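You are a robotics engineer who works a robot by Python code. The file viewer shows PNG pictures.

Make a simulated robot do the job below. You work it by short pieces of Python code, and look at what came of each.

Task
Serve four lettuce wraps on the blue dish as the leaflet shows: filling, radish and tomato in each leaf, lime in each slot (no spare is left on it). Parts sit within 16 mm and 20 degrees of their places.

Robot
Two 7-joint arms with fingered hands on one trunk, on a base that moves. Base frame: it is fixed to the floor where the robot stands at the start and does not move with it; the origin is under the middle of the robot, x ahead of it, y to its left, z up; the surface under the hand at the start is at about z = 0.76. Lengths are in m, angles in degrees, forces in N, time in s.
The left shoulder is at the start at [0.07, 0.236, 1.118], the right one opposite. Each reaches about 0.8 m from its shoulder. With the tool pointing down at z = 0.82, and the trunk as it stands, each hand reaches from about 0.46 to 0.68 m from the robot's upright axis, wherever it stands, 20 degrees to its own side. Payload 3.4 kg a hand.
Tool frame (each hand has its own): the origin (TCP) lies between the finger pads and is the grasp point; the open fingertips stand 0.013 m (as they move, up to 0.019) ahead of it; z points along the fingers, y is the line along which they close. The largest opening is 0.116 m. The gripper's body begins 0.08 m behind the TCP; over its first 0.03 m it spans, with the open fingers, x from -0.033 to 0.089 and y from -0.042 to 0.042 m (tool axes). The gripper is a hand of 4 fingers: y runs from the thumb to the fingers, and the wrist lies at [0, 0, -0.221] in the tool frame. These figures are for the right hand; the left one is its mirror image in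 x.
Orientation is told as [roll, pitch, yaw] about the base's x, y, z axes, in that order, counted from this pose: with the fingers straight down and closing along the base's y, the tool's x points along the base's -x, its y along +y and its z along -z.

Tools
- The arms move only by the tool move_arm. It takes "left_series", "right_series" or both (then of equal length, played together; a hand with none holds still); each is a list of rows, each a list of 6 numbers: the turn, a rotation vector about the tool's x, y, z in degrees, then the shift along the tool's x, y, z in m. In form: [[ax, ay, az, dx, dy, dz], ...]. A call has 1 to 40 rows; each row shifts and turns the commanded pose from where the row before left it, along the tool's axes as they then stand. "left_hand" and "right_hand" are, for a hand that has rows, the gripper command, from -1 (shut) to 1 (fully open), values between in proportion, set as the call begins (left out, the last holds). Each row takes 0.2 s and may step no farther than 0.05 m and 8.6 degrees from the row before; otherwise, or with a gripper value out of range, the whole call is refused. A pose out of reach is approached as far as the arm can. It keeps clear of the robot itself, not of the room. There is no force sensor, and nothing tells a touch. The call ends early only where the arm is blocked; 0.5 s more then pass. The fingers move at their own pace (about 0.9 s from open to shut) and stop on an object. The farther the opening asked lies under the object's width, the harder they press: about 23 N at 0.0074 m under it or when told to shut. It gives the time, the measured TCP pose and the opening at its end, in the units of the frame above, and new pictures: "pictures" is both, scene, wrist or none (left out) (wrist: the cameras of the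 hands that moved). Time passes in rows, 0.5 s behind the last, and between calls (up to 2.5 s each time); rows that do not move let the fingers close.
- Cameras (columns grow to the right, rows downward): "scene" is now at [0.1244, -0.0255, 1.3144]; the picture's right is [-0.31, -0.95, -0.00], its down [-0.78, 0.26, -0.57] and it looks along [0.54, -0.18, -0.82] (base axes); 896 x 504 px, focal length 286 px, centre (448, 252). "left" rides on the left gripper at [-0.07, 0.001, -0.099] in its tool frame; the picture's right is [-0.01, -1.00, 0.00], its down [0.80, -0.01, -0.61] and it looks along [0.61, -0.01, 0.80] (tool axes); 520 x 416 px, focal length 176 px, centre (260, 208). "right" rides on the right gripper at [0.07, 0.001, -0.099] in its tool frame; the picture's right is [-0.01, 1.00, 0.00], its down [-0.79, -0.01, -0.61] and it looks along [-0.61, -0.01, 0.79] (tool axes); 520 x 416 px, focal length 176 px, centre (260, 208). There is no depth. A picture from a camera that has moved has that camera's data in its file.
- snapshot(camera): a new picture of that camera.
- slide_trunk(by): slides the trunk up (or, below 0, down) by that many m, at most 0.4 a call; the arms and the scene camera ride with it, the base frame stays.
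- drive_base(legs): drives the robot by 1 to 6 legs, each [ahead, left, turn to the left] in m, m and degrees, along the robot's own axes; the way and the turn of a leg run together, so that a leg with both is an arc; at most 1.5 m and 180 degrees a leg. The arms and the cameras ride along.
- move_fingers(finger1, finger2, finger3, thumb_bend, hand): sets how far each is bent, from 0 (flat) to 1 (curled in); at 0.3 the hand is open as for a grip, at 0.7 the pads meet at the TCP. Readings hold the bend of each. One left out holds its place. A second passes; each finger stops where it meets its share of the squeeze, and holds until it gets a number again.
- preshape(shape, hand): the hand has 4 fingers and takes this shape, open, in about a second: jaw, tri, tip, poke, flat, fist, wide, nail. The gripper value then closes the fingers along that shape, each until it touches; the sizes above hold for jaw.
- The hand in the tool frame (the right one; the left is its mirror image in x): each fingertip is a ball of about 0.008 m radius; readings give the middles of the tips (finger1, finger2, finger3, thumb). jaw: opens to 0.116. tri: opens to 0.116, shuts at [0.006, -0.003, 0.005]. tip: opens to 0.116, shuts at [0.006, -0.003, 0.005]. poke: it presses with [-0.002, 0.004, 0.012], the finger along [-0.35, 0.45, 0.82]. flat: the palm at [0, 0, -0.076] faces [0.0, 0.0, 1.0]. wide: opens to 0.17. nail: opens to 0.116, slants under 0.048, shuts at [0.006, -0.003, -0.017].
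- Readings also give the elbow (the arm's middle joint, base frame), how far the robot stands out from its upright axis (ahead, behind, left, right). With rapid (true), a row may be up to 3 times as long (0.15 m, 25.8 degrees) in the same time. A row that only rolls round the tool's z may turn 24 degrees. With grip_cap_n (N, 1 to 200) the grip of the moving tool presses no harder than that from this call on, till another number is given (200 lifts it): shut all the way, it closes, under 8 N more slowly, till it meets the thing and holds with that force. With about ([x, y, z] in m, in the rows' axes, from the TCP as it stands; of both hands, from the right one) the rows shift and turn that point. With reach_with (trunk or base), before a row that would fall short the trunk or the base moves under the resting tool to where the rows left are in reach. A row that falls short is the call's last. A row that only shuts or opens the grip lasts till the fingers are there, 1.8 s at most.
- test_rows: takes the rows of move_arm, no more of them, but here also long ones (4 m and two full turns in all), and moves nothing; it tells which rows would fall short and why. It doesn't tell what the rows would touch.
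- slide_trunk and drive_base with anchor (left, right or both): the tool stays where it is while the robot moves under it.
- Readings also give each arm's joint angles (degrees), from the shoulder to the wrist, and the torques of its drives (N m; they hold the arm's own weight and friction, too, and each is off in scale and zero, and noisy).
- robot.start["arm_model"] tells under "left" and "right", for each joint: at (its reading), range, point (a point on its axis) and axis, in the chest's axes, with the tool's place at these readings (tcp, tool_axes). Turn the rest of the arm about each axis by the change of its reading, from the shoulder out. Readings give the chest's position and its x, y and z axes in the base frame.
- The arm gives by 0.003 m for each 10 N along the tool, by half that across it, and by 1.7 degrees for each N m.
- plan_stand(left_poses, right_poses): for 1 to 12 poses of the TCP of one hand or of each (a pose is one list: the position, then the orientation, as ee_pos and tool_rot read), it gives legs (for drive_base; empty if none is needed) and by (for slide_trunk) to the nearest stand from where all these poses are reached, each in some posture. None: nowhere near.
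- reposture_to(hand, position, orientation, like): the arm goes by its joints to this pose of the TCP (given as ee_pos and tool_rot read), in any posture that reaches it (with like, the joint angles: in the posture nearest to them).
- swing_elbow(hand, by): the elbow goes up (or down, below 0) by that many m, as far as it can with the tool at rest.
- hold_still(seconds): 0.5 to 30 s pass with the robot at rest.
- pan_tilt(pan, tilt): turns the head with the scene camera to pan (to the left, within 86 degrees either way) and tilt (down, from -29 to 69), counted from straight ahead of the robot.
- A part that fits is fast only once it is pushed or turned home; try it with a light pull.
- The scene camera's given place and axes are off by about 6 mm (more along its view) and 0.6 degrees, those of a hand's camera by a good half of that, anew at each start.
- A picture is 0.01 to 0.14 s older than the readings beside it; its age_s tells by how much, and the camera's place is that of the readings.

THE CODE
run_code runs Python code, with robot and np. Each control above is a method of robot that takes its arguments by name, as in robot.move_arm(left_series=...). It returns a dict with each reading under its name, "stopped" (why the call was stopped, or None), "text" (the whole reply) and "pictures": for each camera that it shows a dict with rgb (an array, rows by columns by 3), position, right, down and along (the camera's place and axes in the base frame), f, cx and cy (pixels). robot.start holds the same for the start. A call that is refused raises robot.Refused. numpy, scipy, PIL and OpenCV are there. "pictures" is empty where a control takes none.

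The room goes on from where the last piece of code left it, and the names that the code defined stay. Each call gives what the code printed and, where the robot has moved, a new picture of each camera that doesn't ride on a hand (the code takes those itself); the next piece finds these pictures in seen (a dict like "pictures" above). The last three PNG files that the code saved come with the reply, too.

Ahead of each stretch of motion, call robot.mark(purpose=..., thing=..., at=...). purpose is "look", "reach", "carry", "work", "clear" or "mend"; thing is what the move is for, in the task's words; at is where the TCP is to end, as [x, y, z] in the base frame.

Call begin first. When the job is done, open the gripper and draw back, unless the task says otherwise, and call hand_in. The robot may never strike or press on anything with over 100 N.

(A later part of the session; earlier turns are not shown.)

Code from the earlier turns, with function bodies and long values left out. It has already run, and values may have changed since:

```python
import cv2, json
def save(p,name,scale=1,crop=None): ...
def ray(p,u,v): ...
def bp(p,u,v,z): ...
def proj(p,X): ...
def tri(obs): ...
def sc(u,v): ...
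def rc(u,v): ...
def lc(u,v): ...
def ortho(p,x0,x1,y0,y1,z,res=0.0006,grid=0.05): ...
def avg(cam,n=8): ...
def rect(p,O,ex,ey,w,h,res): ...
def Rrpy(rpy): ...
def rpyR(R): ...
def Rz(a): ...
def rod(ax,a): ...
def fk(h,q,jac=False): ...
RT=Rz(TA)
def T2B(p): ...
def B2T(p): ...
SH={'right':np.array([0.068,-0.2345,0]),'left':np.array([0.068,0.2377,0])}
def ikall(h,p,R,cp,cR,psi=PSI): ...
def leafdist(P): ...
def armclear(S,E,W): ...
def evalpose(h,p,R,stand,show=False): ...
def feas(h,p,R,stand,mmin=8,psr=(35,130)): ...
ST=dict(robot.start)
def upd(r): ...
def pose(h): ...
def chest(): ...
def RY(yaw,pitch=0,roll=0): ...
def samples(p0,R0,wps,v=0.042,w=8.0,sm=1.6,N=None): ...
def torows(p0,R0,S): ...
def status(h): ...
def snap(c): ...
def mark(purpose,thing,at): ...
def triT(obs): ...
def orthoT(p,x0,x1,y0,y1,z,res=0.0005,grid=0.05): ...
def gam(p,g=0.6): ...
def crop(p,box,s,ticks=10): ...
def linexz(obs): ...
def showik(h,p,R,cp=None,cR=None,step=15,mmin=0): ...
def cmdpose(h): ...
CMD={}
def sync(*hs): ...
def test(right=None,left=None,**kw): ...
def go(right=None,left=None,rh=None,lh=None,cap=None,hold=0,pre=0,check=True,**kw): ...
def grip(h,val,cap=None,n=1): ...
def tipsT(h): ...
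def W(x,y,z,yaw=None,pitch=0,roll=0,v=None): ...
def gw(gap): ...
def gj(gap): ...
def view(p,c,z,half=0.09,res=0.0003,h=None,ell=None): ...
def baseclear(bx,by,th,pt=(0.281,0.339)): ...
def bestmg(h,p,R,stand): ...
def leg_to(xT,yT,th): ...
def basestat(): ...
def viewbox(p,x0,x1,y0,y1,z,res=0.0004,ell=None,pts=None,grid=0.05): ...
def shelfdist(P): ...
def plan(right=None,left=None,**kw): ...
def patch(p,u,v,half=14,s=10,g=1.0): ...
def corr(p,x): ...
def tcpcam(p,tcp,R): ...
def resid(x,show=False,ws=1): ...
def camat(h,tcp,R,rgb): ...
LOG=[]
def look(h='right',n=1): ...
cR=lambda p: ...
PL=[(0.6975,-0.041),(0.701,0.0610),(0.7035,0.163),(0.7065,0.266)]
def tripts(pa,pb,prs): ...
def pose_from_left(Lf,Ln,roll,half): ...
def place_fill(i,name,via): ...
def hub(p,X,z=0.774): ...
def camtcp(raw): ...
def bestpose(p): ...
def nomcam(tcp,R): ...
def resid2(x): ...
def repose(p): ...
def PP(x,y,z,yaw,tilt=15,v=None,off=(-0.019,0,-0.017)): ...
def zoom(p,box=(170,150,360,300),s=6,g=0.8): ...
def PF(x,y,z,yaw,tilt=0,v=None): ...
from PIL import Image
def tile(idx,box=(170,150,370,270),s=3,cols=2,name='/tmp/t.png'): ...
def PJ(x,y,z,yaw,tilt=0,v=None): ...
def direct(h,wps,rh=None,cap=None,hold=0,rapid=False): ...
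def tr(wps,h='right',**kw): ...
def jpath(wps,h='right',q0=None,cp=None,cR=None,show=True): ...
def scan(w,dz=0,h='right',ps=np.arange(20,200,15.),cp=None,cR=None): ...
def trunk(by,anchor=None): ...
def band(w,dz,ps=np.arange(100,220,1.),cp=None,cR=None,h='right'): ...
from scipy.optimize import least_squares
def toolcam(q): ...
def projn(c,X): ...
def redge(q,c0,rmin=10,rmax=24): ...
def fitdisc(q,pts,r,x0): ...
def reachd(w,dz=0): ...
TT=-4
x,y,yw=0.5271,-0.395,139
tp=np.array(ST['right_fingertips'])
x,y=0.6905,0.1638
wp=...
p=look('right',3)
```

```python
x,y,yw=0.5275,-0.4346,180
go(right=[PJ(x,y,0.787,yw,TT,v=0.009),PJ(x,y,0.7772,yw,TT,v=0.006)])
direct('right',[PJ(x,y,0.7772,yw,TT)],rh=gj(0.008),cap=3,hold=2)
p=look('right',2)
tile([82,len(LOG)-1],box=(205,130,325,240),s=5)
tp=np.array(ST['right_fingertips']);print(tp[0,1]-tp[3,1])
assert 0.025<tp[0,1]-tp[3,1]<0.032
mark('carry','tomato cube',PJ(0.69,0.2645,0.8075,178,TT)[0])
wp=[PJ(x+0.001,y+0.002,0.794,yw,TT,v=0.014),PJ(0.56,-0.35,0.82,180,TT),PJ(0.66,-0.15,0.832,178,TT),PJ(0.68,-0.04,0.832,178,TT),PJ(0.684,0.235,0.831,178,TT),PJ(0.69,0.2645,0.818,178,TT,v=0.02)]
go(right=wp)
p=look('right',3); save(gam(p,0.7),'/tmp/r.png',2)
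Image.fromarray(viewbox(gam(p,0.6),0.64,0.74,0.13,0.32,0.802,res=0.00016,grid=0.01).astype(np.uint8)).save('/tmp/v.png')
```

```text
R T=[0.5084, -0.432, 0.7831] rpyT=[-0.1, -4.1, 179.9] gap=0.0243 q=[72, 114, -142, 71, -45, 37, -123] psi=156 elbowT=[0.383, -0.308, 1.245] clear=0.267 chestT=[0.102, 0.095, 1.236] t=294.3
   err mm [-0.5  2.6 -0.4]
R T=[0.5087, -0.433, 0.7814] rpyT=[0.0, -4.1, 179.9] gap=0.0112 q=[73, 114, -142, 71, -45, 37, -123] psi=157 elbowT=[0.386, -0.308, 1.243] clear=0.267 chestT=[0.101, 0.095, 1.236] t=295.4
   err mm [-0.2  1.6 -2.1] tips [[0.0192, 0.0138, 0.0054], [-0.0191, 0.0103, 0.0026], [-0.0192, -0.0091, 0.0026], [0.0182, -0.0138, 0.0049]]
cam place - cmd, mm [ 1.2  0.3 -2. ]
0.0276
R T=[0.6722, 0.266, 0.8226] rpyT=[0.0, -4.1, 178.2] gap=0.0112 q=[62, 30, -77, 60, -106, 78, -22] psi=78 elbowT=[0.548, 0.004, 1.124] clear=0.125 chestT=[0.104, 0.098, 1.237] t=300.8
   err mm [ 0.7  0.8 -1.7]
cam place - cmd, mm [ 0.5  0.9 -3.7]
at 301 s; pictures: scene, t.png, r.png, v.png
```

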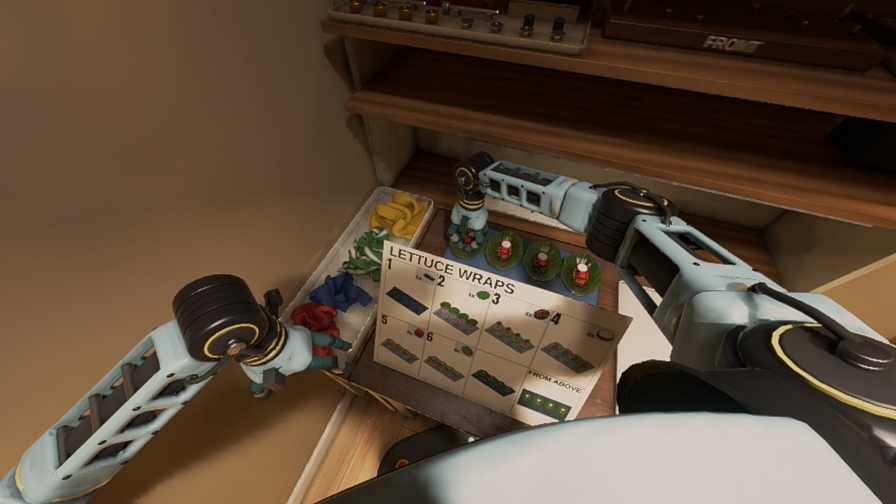

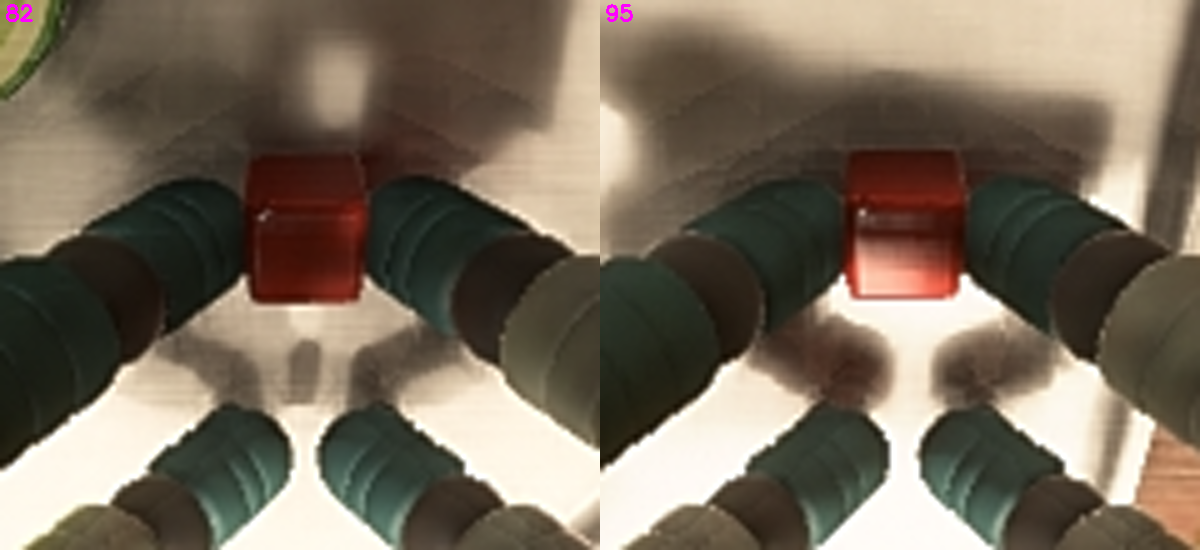

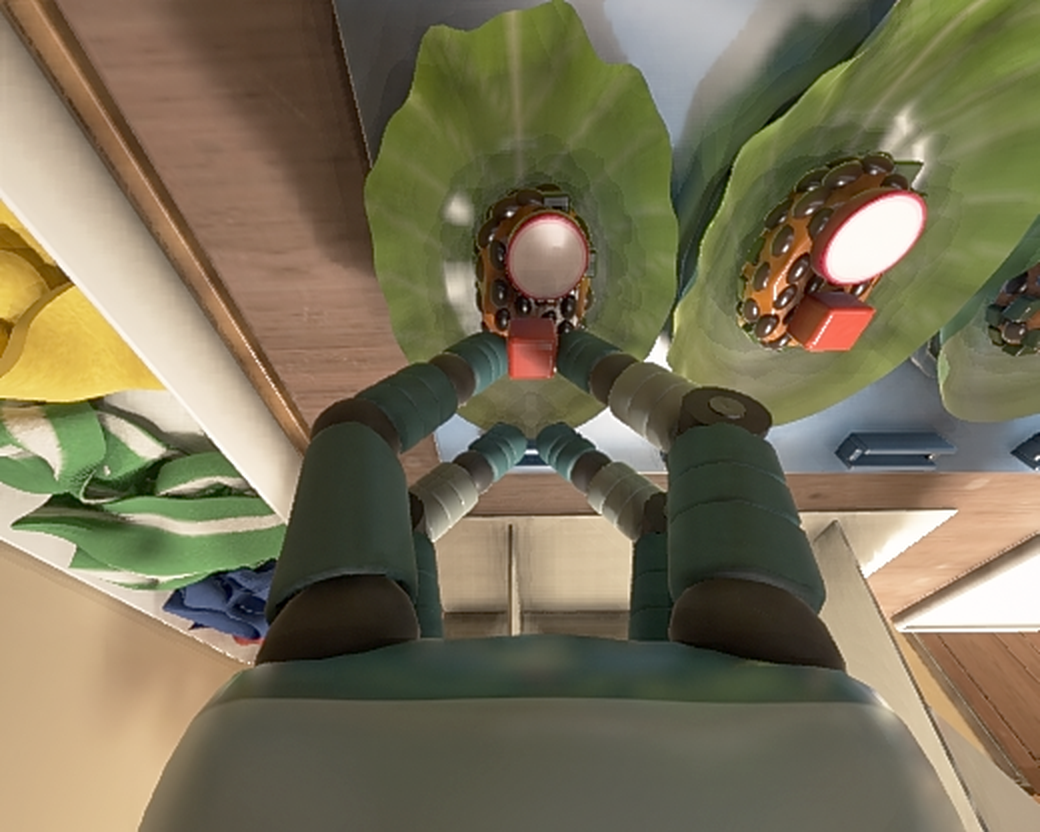

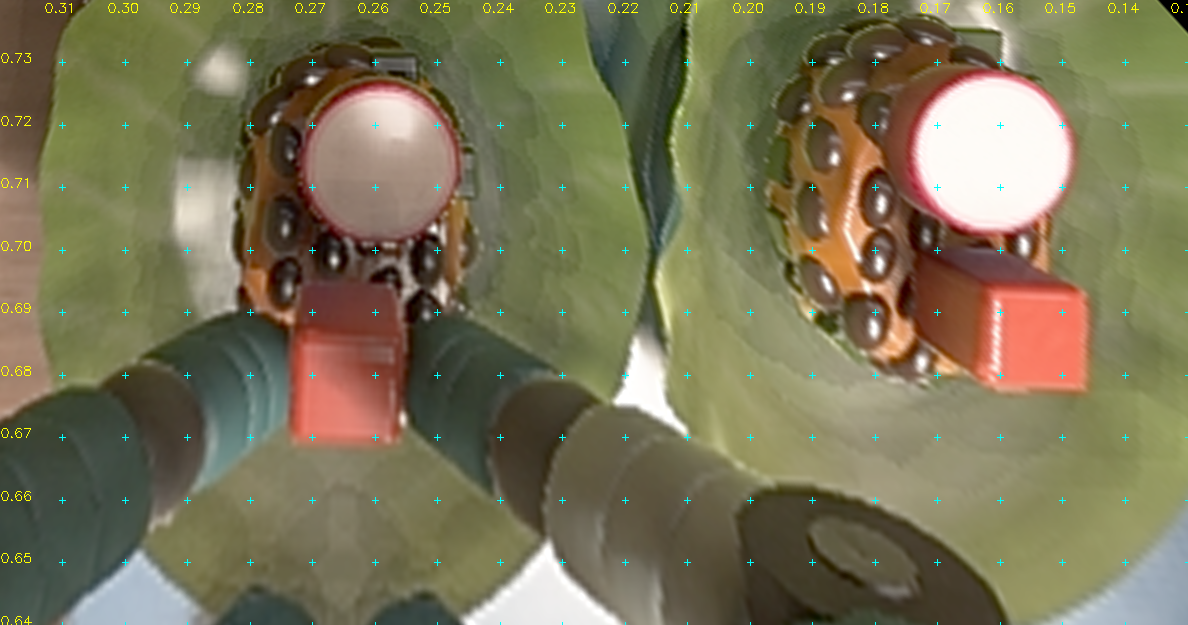

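```python
x,y=0.6895,0.2635
go(right=[PJ(x,y,0.8078,178,TT,v=0.006)])
mark('clear','tomato cube',PJ(x,y,0.825,178,TT)[0])
direct('right',[PJ(x,y,0.808,178,TT),PJ(x,y,0.809,178,TT),PJ(x,y,0.8165,178,TT),PJ(x-0.002,y,0.8255,178,TT)],rh=gj(0.026))
p=look('right',3); save(gam(p,0.7),'/tmp/a.png',2)
for i,q in enumerate(LOG):
    X=T2B([0.60,-0.04,0.785]);uv=projn(q,X)[0];z=(X-q['position'])@q['along']
    if z>0.03 and 5<uv[0]<515 and 5<uv[1]<315 and np.linalg.norm(X-q['position'])<0.26: print(i,B2T(q['position']).round(3),uv.round(),round(z,3))
```

```text
R T=[0.6716, 0.2651, 0.8135] rpyT=[0.0, -4.1, 178.2] gap=0.0112 q=[61, 30, -78, 58, -106, 77, -22] psi=79 elbowT=[0.545, 0.006, 1.122] clear=0.123 chestT=[0.104, 0.098, 1.237] t=301.9
   err mm [ 0.7  0.9 -0.6]
R T=[0.6698, 0.2653, 0.8298] rpyT=[0.0, -4.1, 178.2] gap=0.0255 q=[62, 32, -77, 62, -106, 78, -20] psi=79 elbowT=[0.551, -0.003, 1.128] clear=0.130 chestT=[0.104, 0.098, 1.237] t=304.0
   err mm [ 0.9  1.1 -2. ] tips [[0.0193, 0.0215, 0.004], [-0.0189, 0.0213, 0.0044], [-0.0186, -0.0209, 0.0039], [0.0176, -0.0209, 0.005]]
cam place - cmd, mm [-0.5 -1.3 -3.1]
3 [ 0.632 -0.22   0.925] [ 19. 129.] 0.131
7 [ 0.699 -0.115  0.897] [395. 191.] 0.132
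8 [ 0.699 -0.115  0.897] [395. 191.] 0.132
12 [ 0.719 -0.204  0.933] [224. 257.] 0.237
17 [0.746 0.087 0.934] [373. 225.] 0.204
18 [0.752 0.101 0.908] [346. 267.] 0.207
19 [0.759 0.087 0.904] [339. 270.] 0.204
20 [0.772 0.075 0.896] [339. 269.] 0.204
21 [0.775 0.063 0.895] [361. 271.] 0.191
22 [0.75 0.06 0.93] [350. 231.] 0.204
30 [ 0.77  -0.039  0.896] [266. 270.] 0.191
31 [ 0.77  -0.039  0.896] [266. 270.] 0.191
50 [ 0.714 -0.198  0.875] [ 73. 256.] 0.144
51 [ 0.714 -0.198  0.875] [ 73. 256.] 0.144
52 [ 0.714 -0.198  0.875] [ 73. 256.] 0.144
53 [ 0.709 -0.223  0.899] [ 65. 232.] 0.161
54 [ 0.689 -0.23   0.877] [ 11. 235.] 0.131
55 [ 0.689 -0.23   0.875] [  9. 238.] 0.13
56 [ 0.689 -0.145  0.878] [123. 232.] 0.13
73 [0.765 0.064 0.912] [357. 252.] 0.199
74 [0.764 0.064 0.912] [357. 252.] 0.198
79 [ 0.762 -0.038  0.912] [267. 253.] 0.199
80 [ 0.763 -0.038  0.914] [267. 252.] 0.201
83 [ 0.746 -0.038  0.915] [267. 228.] 0.194
84 [ 0.747 -0.038  0.906] [267. 236.] 0.187
85 [ 0.746 -0.038  0.923] [266. 223.] 0.2
88 [0.748 0.063 0.916] [359. 227.] 0.193
89 [0.747 0.064 0.924] [357. 221.] 0.199
at 304 s; pictures: scene, a.png
```

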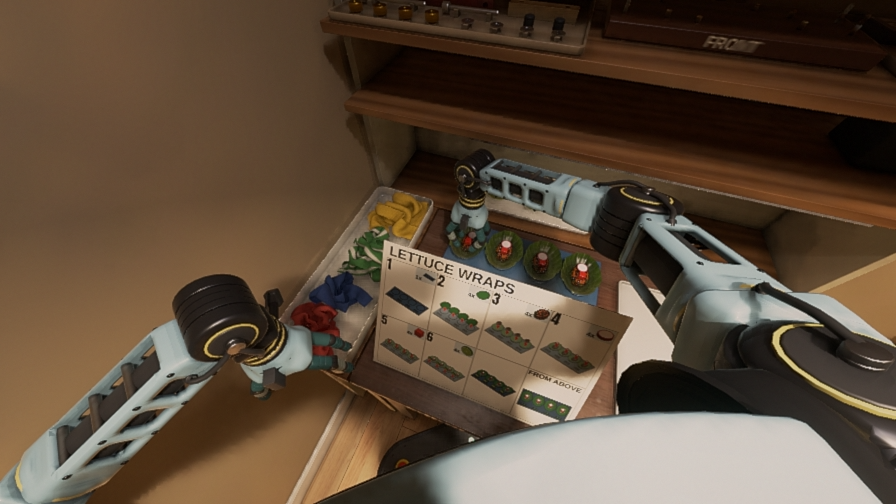

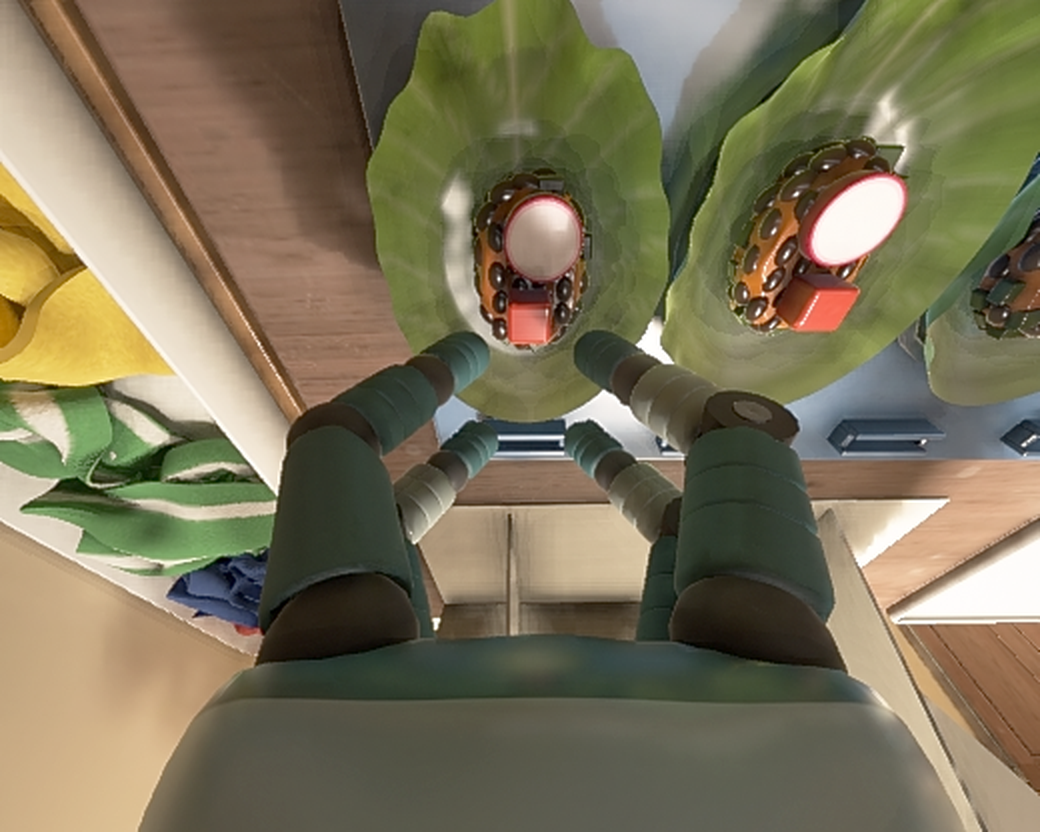

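```python
def ztile(items,name='/tmp/t.png',s=6,hw=(50,25),cols=2,g=0.6):
    ims=[]
    for i,c in items:
        q=gam(LOG[i],g) if g else LOG[i]
        x0=int(max(0,min(520-2*hw[0],c[0]-hw[0])));y0=int(max(0,c[1]-hw[1]))
        a=q['rgb'][y0:y0+2*hw[1],x0:x0+2*hw[0]].astype(np.uint8)
        a=cv2.resize(a,None,fx=s,fy=s,interpolation=cv2.INTER_CUBIC).copy()
        cv2.putText(a,'%d (%d,%d)'%(i,x0,y0),(5,18),0,0.6,(255,0,255),2);ims.append(a)
    while len(ims)%cols: ims.append(0*ims[0])
    Image.fromarray(np.vstack([np.hstack(ims[k:k+cols]) for k in range(0,len(ims),cols)])).save(name)
ztile([(3,(19,129)),(7,(395,191)),(54,(11,235)),(53,(65,232)),(56,(100,232)),(80,(267,252)),(56,(30,228)),(90,(50,290))])
for i in (0,1,2,3,4,5,6,7,13,14,15,16):
    print(i,B2T(LOG[i]['position']).round(3),B2T(LOG[i]['along']).round(2))
```

```text
0 [ 0.741 -0.218  0.927] [-0.61  0.   -0.79]
1 [0.702 0.093 0.905] [ 0.02  0.61 -0.79]
2 [0.705 0.088 0.897] [ 0.02  0.61 -0.79]
3 [ 0.632 -0.22   0.925] [-0.61  0.   -0.79]
4 [ 0.701 -0.014  0.907] [ 0.02  0.61 -0.79]
5 [ 0.702 -0.013  0.898] [ 0.02  0.61 -0.79]
6 [ 0.524 -0.221  0.923] [-0.61  0.   -0.79]
7 [ 0.699 -0.115  0.897] [ 0.02  0.61 -0.79]
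13 [0.779 0.265 0.896] [-0.61  0.02 -0.79]
14 [0.779 0.269 0.894] [-0.61  0.02 -0.79]
15 [ 0.621 -0.322  0.911] [-0.61  0.02 -0.79]
16 [0.776 0.165 0.897] [-0.61  0.02 -0.79]
at 304 s; pictures: t.png
```

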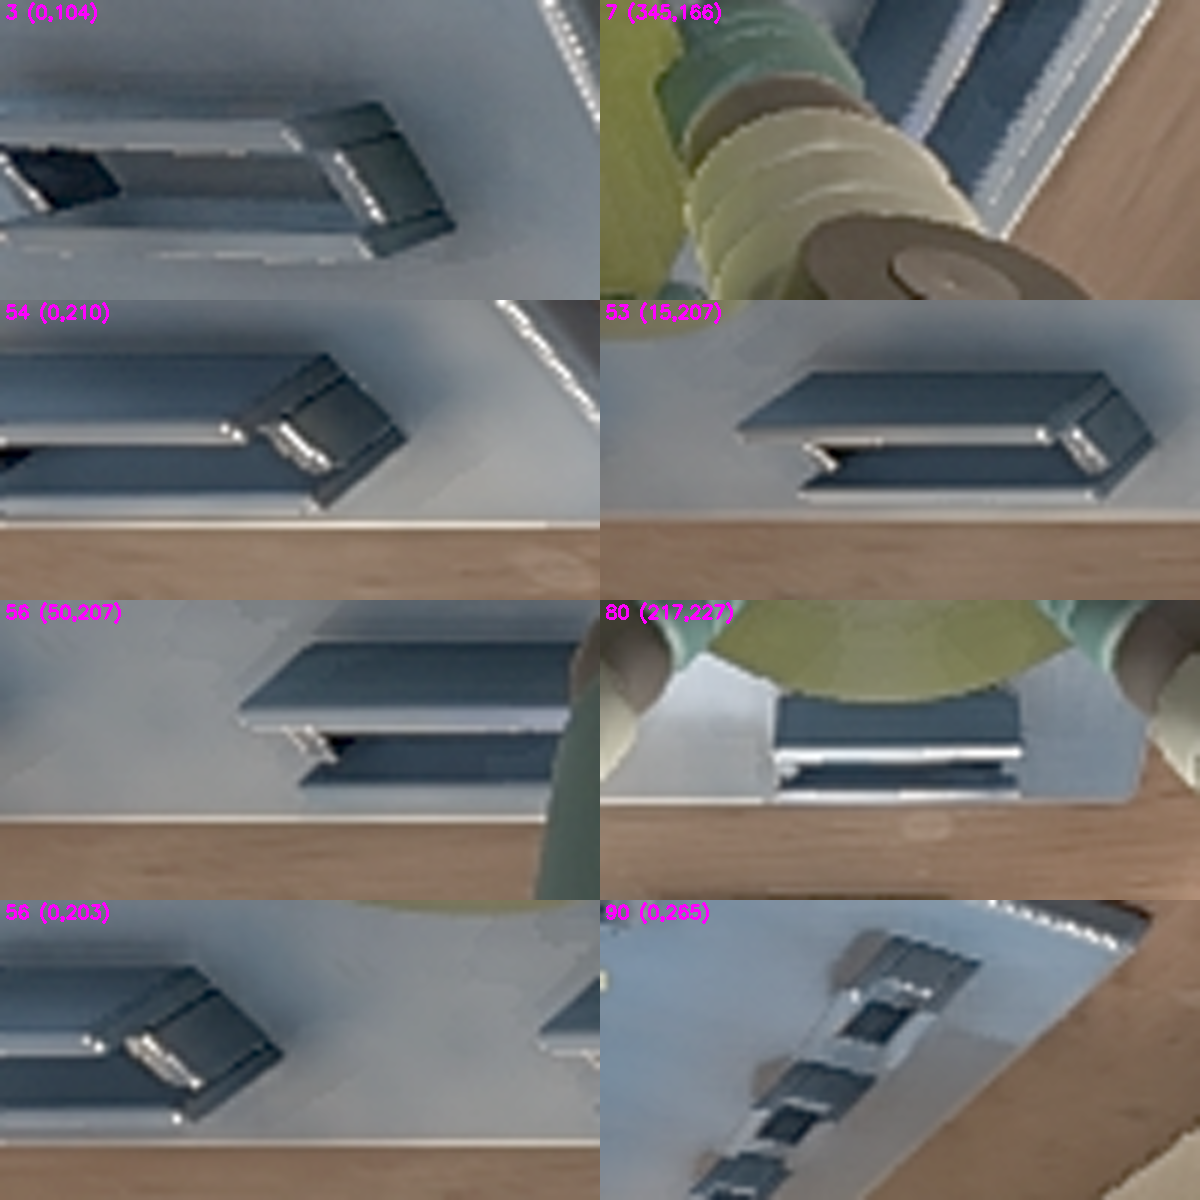

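```python
# slot model corners: (side: far=+1/near=-1, outer/inner, end: left=+1/right=-1, top/bottom)
obs=[(3,(1,1,-1,0),(63.7,120.8)),(3,(1,0,-1,0),(66.2,126)),(3,(1,1,-1,1),(48,124)),(3,(1,0,-1,1),(50.8,129)),
(3,(-1,0,-1,0),(73.8,138.5)),(3,(-1,1,-1,0),(76,142.3)),(3,(-1,0,-1,1),(60,143.2)),(3,(-1,1,-1,1),(62.5,147.2)),
(53,(1,1,-1,0),(99.3,219)),(53,(1,1,-1,1),(88.3,228.3)),(53,(1,0,-1,1),(90.3,230.8)),(53,(-1,1,-1,0),(107.8,230.5)),(53,(-1,1,-1,1),(98.7,240.5)),
(53,(1,1,1,0),(50.3,219.2)),(53,(1,1,1,1),(37.8,228.3)),(53,(-1,1,1,1),(48.3,239.8)),
(54,(1,1,-1,0),(54.5,218.8)),(54,(1,1,-1,1),(37.5,230.7)),(54,(-1,1,-1,0),(68,232.8)),(54,(-1,1,-1,1),(53.7,245.5)),
(56,(1,1,1,0),(50+313/6,207+43/6)),(56,(1,1,1,1),(50+238/6,207+108/6)),(56,(-1,0,1,1),(50+299/6,207+186/6)),
(80,(1,1,1,1),(217+174/6,227+146/6)),(80,(1,1,-1,1),(217+422/6,227+146/6)),(80,(1,1,1,0),(217+178/6,227+93/6)),(80,(1,1,-1,0),(217+418/6,227+91/6))]
ids=sorted(set(o[0] for o in obs))
def scorner(v,k,c=None):
    cx,cy,yaw,g,tw,L,z0,z1=v[:8]
    if c is not None: cx,cy=c
    d=Rz(yaw)@np.array([k[0]*(g/2+tw*k[1]),k[2]*L/2,0]);return T2B([cx+d[0],cy+d[1],z1 if k[3] else z0])
def res(v):
    r=[]
    for i,k,uv in obs:
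        j=ids.index(i);q=dict(LOG[i]);q['position']=q['position']+T2B(v[8+3*j:11+3*j])
        r+=list((np.array(proj(q,scorner(v,k)))-uv)/0.6)
    return np.r_[r,v[8:]/0.0012]
s=least_squares(res,np.r_[0.597,-0.04,-2,0.009,0.003,0.049,0.773,0.785,np.zeros(3*len(ids))],loss='soft_l1',x_scale=np.r_[[1e-3]*2,1,[1e-3]*(5+3*len(ids))])
SL=s.x[:8];print(SL.round(4),(1000*s.x[8:]).round(1).reshape(-1,3),np.abs(s.fun).round(1).max(),np.std(s.fun))
print(np.array(proj(LOG[3],T2B([0.6,-0.04,0.78]))),projn(LOG[3],T2B([0.6,-0.04,0.78])))
ztile([(71,(395,155)),(75,(452,235)),(90,(100,100)),(72,(412,158))],hw=(55,50),s=5,g=None,name='/tmp/t.png')
```

```text
[ 0.5959 -0.0399 -2.2247  0.0103  0.003   0.047   0.7715  0.7846] [[ 0.4  0.1 -0.2]
 [-0.  -0.2  0.3]
 [-0.6 -0.1  0. ]
 [-0.6  0.3  1.3]
 [ 0.9 -0.1 -1.9]] 2.4 0.6132341418324824
[ 25.6966078  127.39979357] [[ 25.6966078  127.39979357]]
at 304 s; pictures: t.png
```

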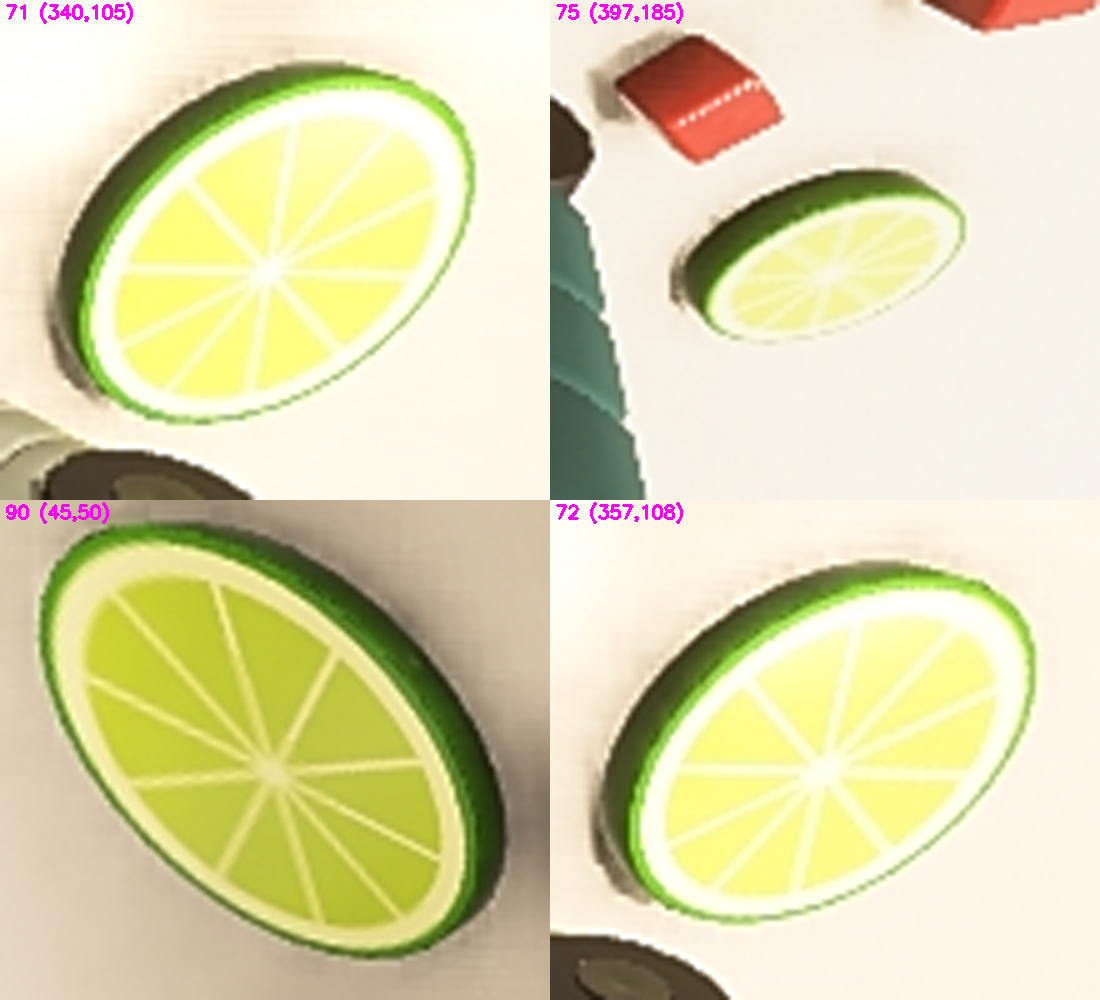

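```python
def bpt(q,u,v,x=0.019):
    c=toolcam(q);d=c['along']+(u-c['cx'])/c['f']*c['right']+(v-c['cy'])/c['f']*c['down'];t=(x-c['position'][0])/d[0];return (1000*(c['position']+t*d)).round(1),round(1000*t/c['f'],3)
for i,pts in ((86,[(470,352),(434,375),(335,432),(593,351),(628,377),(745,425)]),(66,[(455,351),(420,375),(318,435),(608,351),(645,377),(765,425)]),(53,[(342,352),(322,378),(287,445),(720,351),(742,378),(803,438)])):
    print(i,np.array(LOG[i]['tips'])[0])
    for u,v in pts: print('  ',bpt(LOG[i],u/2,v/2))
def PR(x,y,z,yaw,tilt,v=None): return PP(x,y,z,yaw,tilt,v,(-0.019,0,0.005))
SLOT=[np.array([0.5959,-0.0399])+k*0.1022*np.array([np.sin(np.radians(2.0)),np.cos(np.radians(2.0))]) for k in range(4)]
print(np.round(SLOT,4))
for k in (0,3):
    w=PR(*SLOT[k],0.797,178,-20);print('slot',k+1,'wrist',B2T(w[0]-0.221*w[1][:,2]).round(3));scan(w,ps=np.arange(50,150,20.))
```

```text
86 [0.0185 0.0204 0.0053]
   (array([ 19. , -20.5,   7.1]), np.float64(0.656))
   (array([ 19. , -29.5,  -7.4]), np.float64(0.591))
   (array([ 19. , -47.9, -33.5]), np.float64(0.474))
   (array([19. , 19.9,  7.6]), np.float64(0.658))
   (array([19. , 27.4, -8.9]), np.float64(0.584))
   (array([ 19. ,  50.2, -31.2]), np.float64(0.483))
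66 [0.0194 0.0261 0.005 ]
   (array([ 19. , -25.5,   7.8]), np.float64(0.66))
   (array([ 19. , -33.6,  -7.4]), np.float64(0.591))
   (array([ 19. , -51.4, -34.5]), np.float64(0.469))
   (array([19. , 24.8,  7.5]), np.float64(0.658))
   (array([19. , 32.4, -8.9]), np.float64(0.584))
   (array([ 19. ,  55. , -31.2]), np.float64(0.483))
53 [0.0186 0.0628 0.006 ]
   (array([ 19. , -62.7,   7.3]), np.float64(0.658))
   (array([ 19. , -61.9,  -9. ]), np.float64(0.584))
   (array([ 19. , -56.9, -38. ]), np.float64(0.453))
   (array([19. , 61.5,  7.3]), np.float64(0.656))
   (array([19. , 60.3, -9.6]), np.float64(0.58))
   (array([ 19. ,  61.1, -36. ]), np.float64(0.461))
[[ 0.5959 -0.0399]
 [ 0.5995  0.0622]
 [ 0.603   0.1644]
 [ 0.6066  0.2665]]
slot 1 wrist [ 0.691 -0.043  1.003]
  psi 50.0 [-6, 41, 9, 89, 52, -106, 124] mg 9 cl 0.097 elb [ 0.42 -0.18  1.03]
  psi 70.0 [-7, 55, -3, 89, 68, -94, 131] mg 21 cl 0.124 elb [ 0.45 -0.21  1.08]
  psi 90.0 [0, 69, -24, 89, 83, -81, 134] mg 34 cl 0.149 elb [ 0.48 -0.22  1.13]
  psi 110.0 [43, 79, -80, 89, 98, -68, 134] mg 38 cl 0.167 elb [ 0.51 -0.21  1.18]
  psi 130.0 [100, 72, -149, 89, 115, -55, 129] mg -2 cl 0.180 elb [ 0.54 -0.18  1.23]
  psi 50.0 [-6, 41, 9, 89, -128, 106, -56] mg 9 cl 0.097 elb [ 0.42 -0.18  1.03]
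  psi 70.0 [-7, 55, -3, 89, -112, 94, -49] mg 21 cl 0.124 elb [ 0.45 -0.21  1.08]
  psi 90.0 [0, 69, -24, 89, -97, 81, -46] mg 34 cl 0.149 elb [ 0.48 -0.22  1.13]
  psi 110.0 [43, 79, -80, 89, -82, 68, -46] mg 47 cl 0.167 elb [ 0.51 -0.21  1.18]
  psi 130.0 [100, 72, -149, 89, -65, 55, -51] mg -2 cl 0.180 elb [ 0.54 -0.18  1.23]
slot 4 wrist [0.702 0.263 1.003]
  psi 50.0 [49, 19, -47, 46, 61, -91, 145] mg 24 cl 0.068 elb [0.51 0.04 1.08]
  psi 70.0 [56, 23, -68, 46, 80, -84, 147] mg 25 cl 0.097 elb [0.53 0.03 1.1 ]
  psi 90.0 [65, 25, -90, 46, 99, -77, 147] mg 25 cl 0.126 elb [0.54 0.03 1.13]
  psi 110.0 [74, 24, -111, 46, 118, -70, 145] mg 27 cl 0.147 elb [0.55 0.05 1.15]
  psi 130.0 [81, 19, -132, 46, 138, -64, 140] mg 15 cl 0.159 elb [0.55 0.06 1.18]
  psi 50.0 [49, 19, -47, 46, -119, 91, -35] mg 24 cl 0.068 elb [0.51 0.04 1.08]
  psi 70.0 [56, 23, -68, 46, -100, 84, -33] mg 31 cl 0.097 elb [0.53 0.03 1.1 ]
  psi 90.0 [65, 25, -90, 46, -81, 77, -33] mg 38 cl 0.126 elb [0.54 0.03 1.13]
  psi 110.0 [74, 24, -111, 46, -62, 70, -35] mg 36 cl 0.147 elb [0.55 0.05 1.15]
  psi 130.0 [81, 19, -132, 46, -42, 64, -40] mg 15 cl 0.159 elb [0.55 0.06 1.18]
at 304 s; pictures: none, as the robot has not moved
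```

```python
LIM=[(0.321,-0.3875),(0.4735,-0.350),(0.624,-0.3425),(0.684,-0.330)]
cp0,cR0=chest()
def best(w,dz=0,cp=None,cR=None,sign=1):
    cp=cp0 if cp is None else cp;cR=cR0 if cR is None else cR
    r=ikall('right',w[0],w[1],cp+[0,0,dz],cR,np.arange(0,220,5.))
    if r is None: return 'far'
    Q,mg,E,PS=r;ok=(mg>4)&(Q[:,3]>18)
    if not ok.any(): return 'lim'
    out=[]
    for nm,m in (('q6+',Q[:,5]>0),('q6-',Q[:,5]<0)):
        i=np.where(ok&m)[0]
        if len(i): j=i[mg[i].argmax()];out.append('%s psi%d..%d mg%.0f %s'%(nm,PS[i].min(),PS[i].max(),mg[j],Q[j].round().astype(int).tolist()))
    return ' | '.join(out)
for k in (2,3,1,0):
    print('lime',k+1)
    for yaw in range(0,270,30): print('  ',yaw,best(PR(*LIM[k],0.7745,yaw,68)))
```

```text
lime 3
   0 far
   30 far
   60 q6+ psi0..170 mg28 [45, 56, -115, 34, -95, 87, 57] | q6- psi0..170 mg28 [45, 56, -115, 34, 85, -87, -123]
   90 q6+ psi0..155 mg34 [-8, 11, 41, 75, 125, 81, 10] | q6- psi25..155 mg31 [47, 73, -114, 75, 50, -84, -107]
   120 q6+ psi0..165 mg32 [-34, 11, 33, 93, 132, 60, 11] | q6- psi0..165 mg33 [22, 81, -98, 93, 14, -82, -102]
   150 q6+ psi0..180 mg24 [-42, 1, 46, 94, 120, 16, 9] | q6- psi0..190 mg38 [-20, 84, -70, 94, -22, -77, -94]
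   180 q6+ psi65..215 mg38 [-23, 81, -80, 78, 124, 77, 101] | q6- psi0..215 mg38 [-23, 81, -80, 78, -56, -77, -79]
   210 q6+ psi0..215 mg33 [-33, 68, -67, 43, 85, 81, 119] | q6- psi0..215 mg38 [-28, 25, 77, 43, 109, -76, -22]
   240 far
lime 4
   0 far
   30 far
   60 far
   90 q6+ psi0..160 mg38 [7, 16, 42, 59, 117, 77, 12] | q6- psi15..160 mg33 [47, 65, -110, 59, 52, -82, -118]
   120 q6+ psi0..160 mg35 [-20, 13, 36, 83, 129, 57, 5] | q6- psi55..160 mg37 [29, 78, -97, 83, 17, -78, -111]
   150 q6+ psi0..160 mg31 [-33, 8, 45, 88, 130, 19, -3] | q6- psi0..175 mg46 [-13, 83, -68, 88, -20, -69, -101]
   180 q6+ psi65..200 mg42 [-24, 82, -69, 75, 122, 66, 99] | q6- psi0..200 mg46 [-1, 82, -96, 75, -54, -69, -79]
   210 q6+ psi0..215 mg32 [-31, 65, -48, 34, 66, 71, 127] | q6- psi0..215 mg32 [-8, 32, 99, 34, 74, -82, -22]
   240 far
lime 2
   0 far
   30 q6+ psi0..175 mg27 [37, 72, -113, 54, -74, 88, 74] | q6- psi0..175 mg27 [37, 72, -113, 54, 106, -88, -106]
   60 q6+ psi0..160 mg28 [28, 79, -100, 83, -108, 87, 87] | q6- psi5..160 mg28 [28, 79, -100, 83, 72, -87, -93]
   90 q6+ psi15..165 mg26 [-40, 3, 32, 101, 136, 87, 22] | q6- psi30..165 mg26 [25, 81, -105, 101, 41, -89, -84]
   120 q6+ psi60..95 mg12 [-54, -8, 33, 107, 120, 52, 23] | q6- psi60..205 mg20 [11, 79, -107, 107, 9, -95, -79]
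   150 q6+ psi90..215 mg17 [-46, 74, -60, 100, 147, 95, 93] | q6- psi0..215 mg20 [-46, 74, -60, 100, -33, -95, -87]
   180 q6+ psi0..215 mg16 [118, 113, 131, 82, 111, 90, 95] | q6- psi0..215 mg17 [-3, -6, 127, 82, 75, -85, -10]
   210 q6+ psi0..215 mg22 [126, 120, 125, 52, 82, 93, 106] | q6- psi0..215 mg27 [-37, 8, 87, 52, 109, -88, -27]
   240 far
lime 1
   0 q6+ psi110..210 mg37 [4, 75, -106, 51, -37, 78, 65] | q6- psi110..210 mg33 [-22, 75, -68, 51, 128, -82, -111]
   30 q6+ psi0..185 mg47 [1, 84, -91, 81, -80, 68, 87] | q6- psi0..185 mg47 [1, 84, -91, 81, 100, -68, -93]
   60 q6+ psi30..190 mg43 [7, 83, -99, 100, -117, 72, 108] | q6- psi30..190 mg43 [7, 83, -99, 100, 63, -72, -72]
   90 q6+ psi85..215 mg15 [-5, 76, -98, 108, -149, 87, 119] | q6- psi85..215 mg28 [-5, 76, -98, 108, 31, -87, -61]
   120 lim
   150 q6- psi25..25 mg5 [-2, -18, 142, 86, 87, -73, -8]
   180 q6+ psi20..215 mg14 [-24, -6, 132, 58, -93, 96, 158] | q6- psi20..215 mg15 [-24, -6, 132, 58, 87, -96, -22]
   210 far
   240 far
at 304 s; pictures: none, as the robot has not moved
```

```python
def fam(w,dz=0,cp=None,cR=None,ps=np.arange(60,220,5.)):
    cp=cp0 if cp is None else cp;cR=cR0 if cR is None else cR
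    r=ikall('right',w[0],w[1],cp+[0,0,dz],cR,ps)
    if r is None: return 'far'
    Q,mg,E,PS=r;ok=(mg>1)&(Q[:,3]>18)&(Q[:,5]>0)&(Q[:,4]<0)&(Q[:,2]<0)
    if not ok.any(): return 'lim'
    i=np.where(ok)[0];j=i[mg[i].argmax()];S=cp+[0,0,dz]+cR@SH['right']
    return 'psi%d..%d best %d mg%.0f %s cl %.3f'%(PS[i].min(),PS[i].max(),PS[j],mg[j],Q[j].round().astype(int).tolist(),armclear(S,E[j],w[0]-0.221*w[1][:,2]))
for k,ys in ((2,(100,110,120,130,140)),(3,(110,120,130,140)),(1,(45,60,75,90)),(0,(0,15,30,40))):
    for dz in (0,-0.08):
        print('lime',k+1,'dz',dz)
        for yaw in ys: print('  ',yaw,fam(PR(*LIM[k],0.7745,yaw,68),dz))
```

```text
lime 3 dz 0
   100 psi120..160 best 150 mg24 [51, 75, -123, 83, -139, 82, 77] cl 0.133
   110 psi140..160 best 155 mg14 [51, 77, -127, 89, -150, 81, 80] cl 0.121
   120 psi160..165 best 165 mg4 [59, 77, -141, 93, -160, 80, 85] cl 0.123
   130 lim
   140 lim
lime 3 dz -0.08
   100 psi135..165 best 145 mg22 [-44, 97, -21, 101, -140, 88, 73] cl 0.133
   110 psi135..175 best 155 mg16 [-41, 101, -31, 106, -148, 83, 79] cl 0.121
   120 psi160..180 best 175 mg8 [-58, 111, -27, 110, -153, 78, 91] cl 0.123
   130 lim
   140 lim
lime 4 dz 0
   110 psi130..155 best 150 mg19 [55, 72, -126, 78, -145, 77, 72] cl 0.149
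   120 psi145..160 best 155 mg8 [56, 75, -131, 83, -156, 75, 75] cl 0.138
   130 lim
   140 lim
lime 4 dz -0.08
   110 psi130..155 best 130 mg8 [-51, 87, -3, 96, -156, 88, 59] cl 0.150
   120 psi140..170 best 160 mg10 [-56, 106, -18, 101, -151, 76, 77] cl 0.138
   130 psi170..180 best 175 mg4 [-60, 112, -25, 105, -160, 73, 88] cl 0.140
   140 lim
lime 2 dz 0
   45 psi100..165 best 155 mg30 [40, 76, -113, 70, -90, 85, 81] cl 0.182
   60 psi105..160 best 150 mg28 [28, 79, -100, 83, -108, 87, 87] cl 0.150
   75 psi110..160 best 155 mg29 [37, 80, -113, 93, -122, 86, 93] cl 0.112
   90 psi130..170 best 160 mg25 [25, 81, -105, 101, -139, 89, 96] cl 0.101
lime 2 dz -0.08
   45 psi140..170 best 150 mg24 [-26, 95, -40, 89, -92, 91, 83] cl 0.177
   60 psi135..175 best 155 mg29 [-35, 100, -36, 101, -103, 86, 89] cl 0.150
   75 psi135..175 best 155 mg27 [-23, 99, -50, 111, -119, 88, 93] cl 0.112
   90 psi145..180 best 165 mg25 [-38, 101, -43, 119, -134, 88, 99] cl 0.101
lime 1 dz 0
   0 psi135..210 best 195 mg37 [4, 75, -106, 51, -37, 78, 65] cl 0.207
   15 psi140..195 best 185 mg44 [4, 81, -98, 68, -60, 71, 76] cl 0.219
   30 psi145..190 best 180 mg47 [1, 84, -91, 81, -80, 68, 87] cl 0.222
   40 psi160..185 best 180 mg47 [5, 84, -95, 89, -93, 68, 94] cl 0.208
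lime 1 dz -0.08
   0 psi120..195 best 190 mg39 [-6, 94, -92, 74, -43, 76, 68] cl 0.182
   15 psi115..200 best 185 mg46 [-9, 99, -85, 87, -61, 69, 77] cl 0.187
   30 psi115..200 best 180 mg45 [0, 101, -90, 99, -81, 68, 88] cl 0.191
   40 psi150..200 best 175 mg38 [19, 102, -105, 106, -96, 72, 95] cl 0.194
at 304 s; pictures: none, as the robot has not moved
```

```python
def hspheres(gap=0.044,gapf=None):
    S=[]
    for x,g in ((-0.019,gap),(0.019,gap if gapf is None else gapf)):
        y0=g/2+0.008;a=np.interp(g,[0.025,0.036,0.11],[0.0085,0.0077,-0.001]);b=np.interp(g,[0.025,0.036,0.11],[0.029,0.028,-0.003]);zk=np.interp(g,[0.025,0.11],[-0.034,-0.039])
        for s in (1,-1):
            P0=np.array([x,s*y0,0.005]);P1=np.array([x,s*(y0+a),-0.010]);P2=np.array([x,s*(y0+b),zk]);P3=np.array([x,s*0.028,-0.09])
            S+=[(*P0,0.008),(*(P0+P1)/2,0.008),(*P1,0.008)]+[(*(P1+(P2-P1)*t),0.010) for t in (0.3,0.6)]+[(*(P2+(P3-P2)*t),0.014) for t in (0,0.25,0.5,0.75,1)]
    S+=[(x,y,z,0.016) for x in (-0.017,0.017) for y in (-0.026,0,0.026) for z in (-0.095,-0.11)]
    S+=[(0.07,0,-0.099,0.02),(0.045,0,-0.11,0.015),(0,0,-0.14,0.038),(0,0,-0.17,0.038),(0,0,-0.221,0.047)]
    return np.array(S)
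STAND=[];ONTRAY=[0,1,2,3]
def boxd(T,c,h):
    return np.linalg.norm(np.maximum(np.abs(T-np.array(c))-np.array(h),0),axis=1)
def clear1(p,R,gap=0.044,gapf=None,skip=None):
    S=hspheres(gap,gapf);B=p+S[:,:3]@R.T;T=B@RT;r=S[:,3];d={}
    intray=(T[:,0]>0.28)&(T[:,0]<0.73)&(T[:,1]>-0.475)&(T[:,1]<-0.145);indish=(T[:,0]>0.575)&(T[:,0]<0.78)&(T[:,1]>-0.098)&(T[:,1]<0.33)
    d['floor']=(T[:,2]-np.where(intray,0.7665,np.where(indish,0.7715,0.76))-r).min()
    d['rim']=min((boxd(T,c,h)-r-0.0025).min() for c,h in (((0.506,-0.1475,0.766),(0.222,0,0.006)),((0.506,-0.471,0.766),(0.222,0,0.006)),((0.2845,-0.309,0.766),(0,0.162,0.006)),((0.728,-0.309,0.766),(0,0.162,0.006))))
    L=[np.hypot(np.maximum(0,np.hypot(T[:,0]-LIM[k][0],T[:,1]-LIM[k][1])-0.0225),np.maximum(0,T[:,2]-0.7735))-r for k in ONTRAY if k!=skip]
    d['lime']=np.min(L) if L else 1
    L=[]
    for c in PL:
        e=np.hypot((T[:,0]-c[0])/0.062,(T[:,1]-c[1])/0.049);rr=np.hypot(T[:,0]-c[0],T[:,1]-c[1]);out=rr*(1-1/np.maximum(e,1e-6))
        L.append(np.hypot(np.maximum(0,out),np.maximum(0,T[:,2]-0.805))-r);L.append(boxd(T,(c[0]-0.011,c[1],0.803),(0.007,0.007,0.008))-r)
    d['leaf']=np.min(L)
    d['slot']=min((boxd(T,(c[0],c[1],0.778),(0.0085,0.0235,0.0066))-r).min() for c in SLOT)
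    L=[np.hypot(np.maximum(0,np.hypot(T[:,1]-SLOT[k][1],T[:,2]-0.794)-0.0225),np.maximum(0,np.abs(T[:,0]-SLOT[k][0])-0.006))-r for k in STAND]
    d['stand']=np.min(L) if L else 1
    d['leaflet']=(leafdist(B)-r).min();d['shelf']=(shelfdist(B)-r).min()
    return d
def clearpath(wps,gap=0.044,gapf=None,skip=None,start=None,**kw):
    S=samples(*(start or CMD['right']),wps,**kw);D=[clear1(p,R,gap,gapf,skip) for p,R in S]
    return {k:(round(1000*min(x[k] for x in D)),int(np.argmin([x[k] for x in D]))) for k in D[0]},len(S)
mm=lambda d:{k:round(1000*v,1) for k,v in d.items()}
for k,yaw in ((1,60),(0,30),(2,120),(3,120),(3,110)):
    print(k+1,yaw,mm(clear1(*PR(*LIM[k],0.7745,yaw,68),0.053,skip=k)))
for t in (-15,-20,-25):
    print(t,mm(clear1(*PR(*SLOT[2],0.794,178,t),0.044,0.038)),mm(clear1(*PR(*SLOT[2],0.794,178,t),0.054)))
```

```text
2 60 {'floor': np.float64(0.0), 'rim': np.float64(58.7), 'lime': np.float64(49.3), 'leaf': np.float64(99.5), 'slot': np.float64(98.1), 'stand': 1000, 'leaflet': np.float64(102.9), 'shelf': np.float64(210.7)}
1 30 {'floor': np.float64(0.0), 'rim': np.float64(8.9), 'lime': np.float64(36.7), 'leaf': np.float64(226.6), 'slot': np.float64(210.8), 'stand': 1000, 'leaflet': np.float64(192.3), 'shelf': np.float64(266.1)}
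3 120 {'floor': np.float64(0.0), 'rim': np.float64(57.1), 'lime': np.float64(0.1), 'leaf': np.float64(127.5), 'slot': np.float64(106.1), 'stand': 1000, 'leaflet': np.float64(76.2), 'shelf': np.float64(211.6)}
4 120 {'floor': np.float64(0.0), 'rim': np.float64(3.8), 'lime': np.float64(-3.8), 'leaf': np.float64(81.9), 'slot': np.float64(82.8), 'stand': 1000, 'leaflet': np.float64(91.2), 'shelf': np.float64(179.8)}
4 110 {'floor': np.float64(0.0), 'rim': np.float64(1.3), 'lime': np.float64(-4.1), 'leaf': np.float64(57.2), 'slot': np.float64(73.2), 'stand': 1000, 'leaflet': np.float64(103.3), 'shelf': np.float64(175.8)}
-15 {'floor': np.float64(4.7), 'rim': np.float64(244.6), 'lime': np.float64(406.4), 'leaf': np.float64(1.2), 'slot': np.float64(3.4), 'stand': 1000, 'leaflet': np.float64(85.9), 'shelf': np.float64(43.1)} {'floor': np.float64(4.7), 'rim': np.float64(243.5), 'lime': np.float64(405.2), 'leaf': np.float64(5.7), 'slot': np.float64(6.8), 'stand': 1000, 'leaflet': np.float64(85.7), 'shelf': np.float64(43.1)}
-20 {'floor': np.float64(1.5), 'rim': np.float64(243.7), 'lime': np.float64(405.7), 'leaf': np.float64(1.9), 'slot': np.float64(3.4), 'stand': 1000, 'leaflet': np.float64(85.9), 'shelf': np.float64(39.4)} {'floor': np.float64(1.5), 'rim': np.float64(242.6), 'lime': np.float64(404.5), 'leaf': np.float64(5.6), 'slot': np.float64(6.8), 'stand': 1000, 'leaflet': np.float64(85.7), 'shelf': np.float64(39.4)}
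-25 {'floor': np.float64(-1.6), 'rim': np.float64(242.9), 'lime': np.float64(405.1), 'leaf': np.float64(1.9), 'slot': np.float64(3.4), 'stand': 1000, 'leaflet': np.float64(85.9), 'shelf': np.float64(41.8)} {'floor': np.float64(-1.6), 'rim': np.float64(241.7), 'lime': np.float64(403.8), 'leaf': np.float64(1.6), 'slot': np.float64(6.8), 'stand': 1000, 'leaflet': np.float64(85.7), 'shelf': np.float64(41.8)}
at 304 s; pictures: none, as the robot has not moved
```

```python
def longtest(wps,start=None):
    P0=start or CMD['right'];rows=torows(*P0,[(w[0],w[1]) for w in wps])
    return robot.test_rows(right_series=rows)['text'].split('\nright fingertips')[0]
def toL(k,yaw,tilt=68):
    x,y=LIM[k];f=lambda t:178+(yaw-178)*t
    return [PR(0.63,-0.07,0.845,f(0.15),3),PR(0.63+(x-0.63)*0.35,-0.19,0.855,f(0.5),25),PR(0.63+(x-0.63)*0.8,y+0.04,0.835,f(0.85),55),PR(x,y,0.80,yaw,tilt)]
def fromL(k,yaw,s,tilt=68):
    x,y=LIM[k];f=lambda t:178+(yaw-178)*t
    return [PR(x,y,0.80,yaw,tilt),PR(0.60+(x-0.6)*0.8,y+0.04,0.84,f(0.85),55),PR(0.60+(x-0.6)*0.35,-0.2,0.86,f(0.5),22),PR(0.60,-0.09,0.845,f(0.1),-8),PR(SLOT[s][0],SLOT[s][1]-0.02,0.838,178,-14),PR(*SLOT[s],0.82,178,-20)]
lane=[PJ(0.67,0.23,0.831,178,-4)]
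for k,yaw,s in ((1,60,3),(1,75,3),(0,30,3),(2,120,3),(2,115,3),(3,120,3),(3,112,3)):
    wp=lane+toL(k,yaw)+[PR(*LIM[k],0.7745,yaw,68)]+fromL(k,yaw,s)+[PR(*SLOT[s],0.795,178,-20)]
    print(k+1,yaw,longtest(wp))
    print('    ',clearpath(lane+toL(k,yaw),0.053,skip=k),'\n    ',clearpath(fromL(k,yaw,s),start=PR(*LIM[k],0.78,yaw,68),skip=k))
```

```text
2 60 every row is in reach
     ({'floor': (26, 24), 'rim': (67, 10), 'lime': (60, 24), 'leaf': (14, 0), 'slot': (45, 1), 'stand': (1000, 0), 'leaflet': (44, 17), 'shelf': (16, 0)}, 25) 
     ({'floor': (16, 0), 'rim': (62, 17), 'lime': (55, 0), 'leaf': (3, 27), 'slot': (27, 27), 'stand': (1000, 0), 'leaflet': (46, 6), 'shelf': (13, 26)}, 28)
2 75 every row is in reach
     ({'floor': (26, 23), 'rim': (67, 10), 'lime': (64, 23), 'leaf': (14, 0), 'slot': (45, 1), 'stand': (1000, 0), 'leaflet': (35, 17), 'shelf': (16, 0)}, 24) 
     ({'floor': (17, 0), 'rim': (61, 15), 'lime': (60, 0), 'leaf': (3, 25), 'slot': (27, 25), 'stand': (1000, 0), 'leaflet': (39, 5), 'shelf': (13, 24)}, 26)
1 30 every row is in reach
     ({'floor': (26, 27), 'rim': (23, 27), 'lime': (58, 21), 'leaf': (14, 0), 'slot': (45, 1), 'stand': (1000, 0), 'leaflet': (37, 17), 'shelf': (16, 0)}, 28) 
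     ({'floor': (16, 0), 'rim': (19, 0), 'lime': (52, 0), 'leaf': (3, 29), 'slot': (27, 29), 'stand': (1000, 0), 'leaflet': (53, 9), 'shelf': (13, 28)}, 30)
3 120 right hand would fall short: row 5, 6, 7, 11, 12, 13 (row 5: joint 1, 5 at its end (1 is at the shoulder); short by 0.013 m and 4.0 degrees; another posture of the arm reaches the last pose; with reach_with the robot looks for a place from which the rows are in reach)
     ({'floor': (26, 19), 'rim': (66, 9), 'lime': (20, 19), 'leaf': (14, 0), 'slot': (45, 1), 'stand': (1000, 0), 'leaflet': (75, 15), 'shelf': (16, 0)}, 20) 
     ({'floor': (17, 0), 'rim': (63, 12), 'lime': (14, 0), 'leaf': (3, 22), 'slot': (27, 22), 'stand': (1000, 0), 'leaflet': (75, 2), 'shelf': (13, 21)}, 23)
3 115 every row is in reach
     ({'floor': (26, 20), 'rim': (66, 20), 'lime': (19, 20), 'leaf': (14, 0), 'slot': (45, 1), 'stand': (1000, 0), 'leaflet': (72, 16), 'shelf': (16, 0)}, 21) 
     ({'floor': (17, 0), 'rim': (62, 12), 'lime': (13, 0), 'leaf': (3, 22), 'slot': (27, 22), 'stand': (1000, 0), 'leaflet': (71, 2), 'shelf': (13, 21)}, 23)
4 120 every row is in reach
     ({'floor': (26, 19), 'rim': (21, 19), 'lime': (20, 19), 'leaf': (14, 0), 'slot': (45, 1), 'stand': (1000, 0), 'leaflet': (87, 16), 'shelf': (16, 0)}, 20) 
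     ({'floor': (17, 0), 'rim': (17, 0), 'lime': (13, 0), 'leaf': (3, 22), 'slot': (27, 22), 'stand': (1000, 0), 'leaflet': (85, 3), 'shelf': (13, 21)}, 23)
4 112 every row is in reach
     ({'floor': (26, 20), 'rim': (20, 20), 'lime': (19, 20), 'leaf': (14, 0), 'slot': (45, 1), 'stand': (1000, 0), 'leaflet': (88, 16), 'shelf': (16, 0)}, 21) 
     ({'floor': (17, 0), 'rim': (15, 0), 'lime': (12, 0), 'leaf': (3, 22), 'slot': (27, 22), 'stand': (1000, 0), 'leaflet': (86, 3), 'shelf': (13, 21)}, 23)
at 304 s; pictures: scene
```

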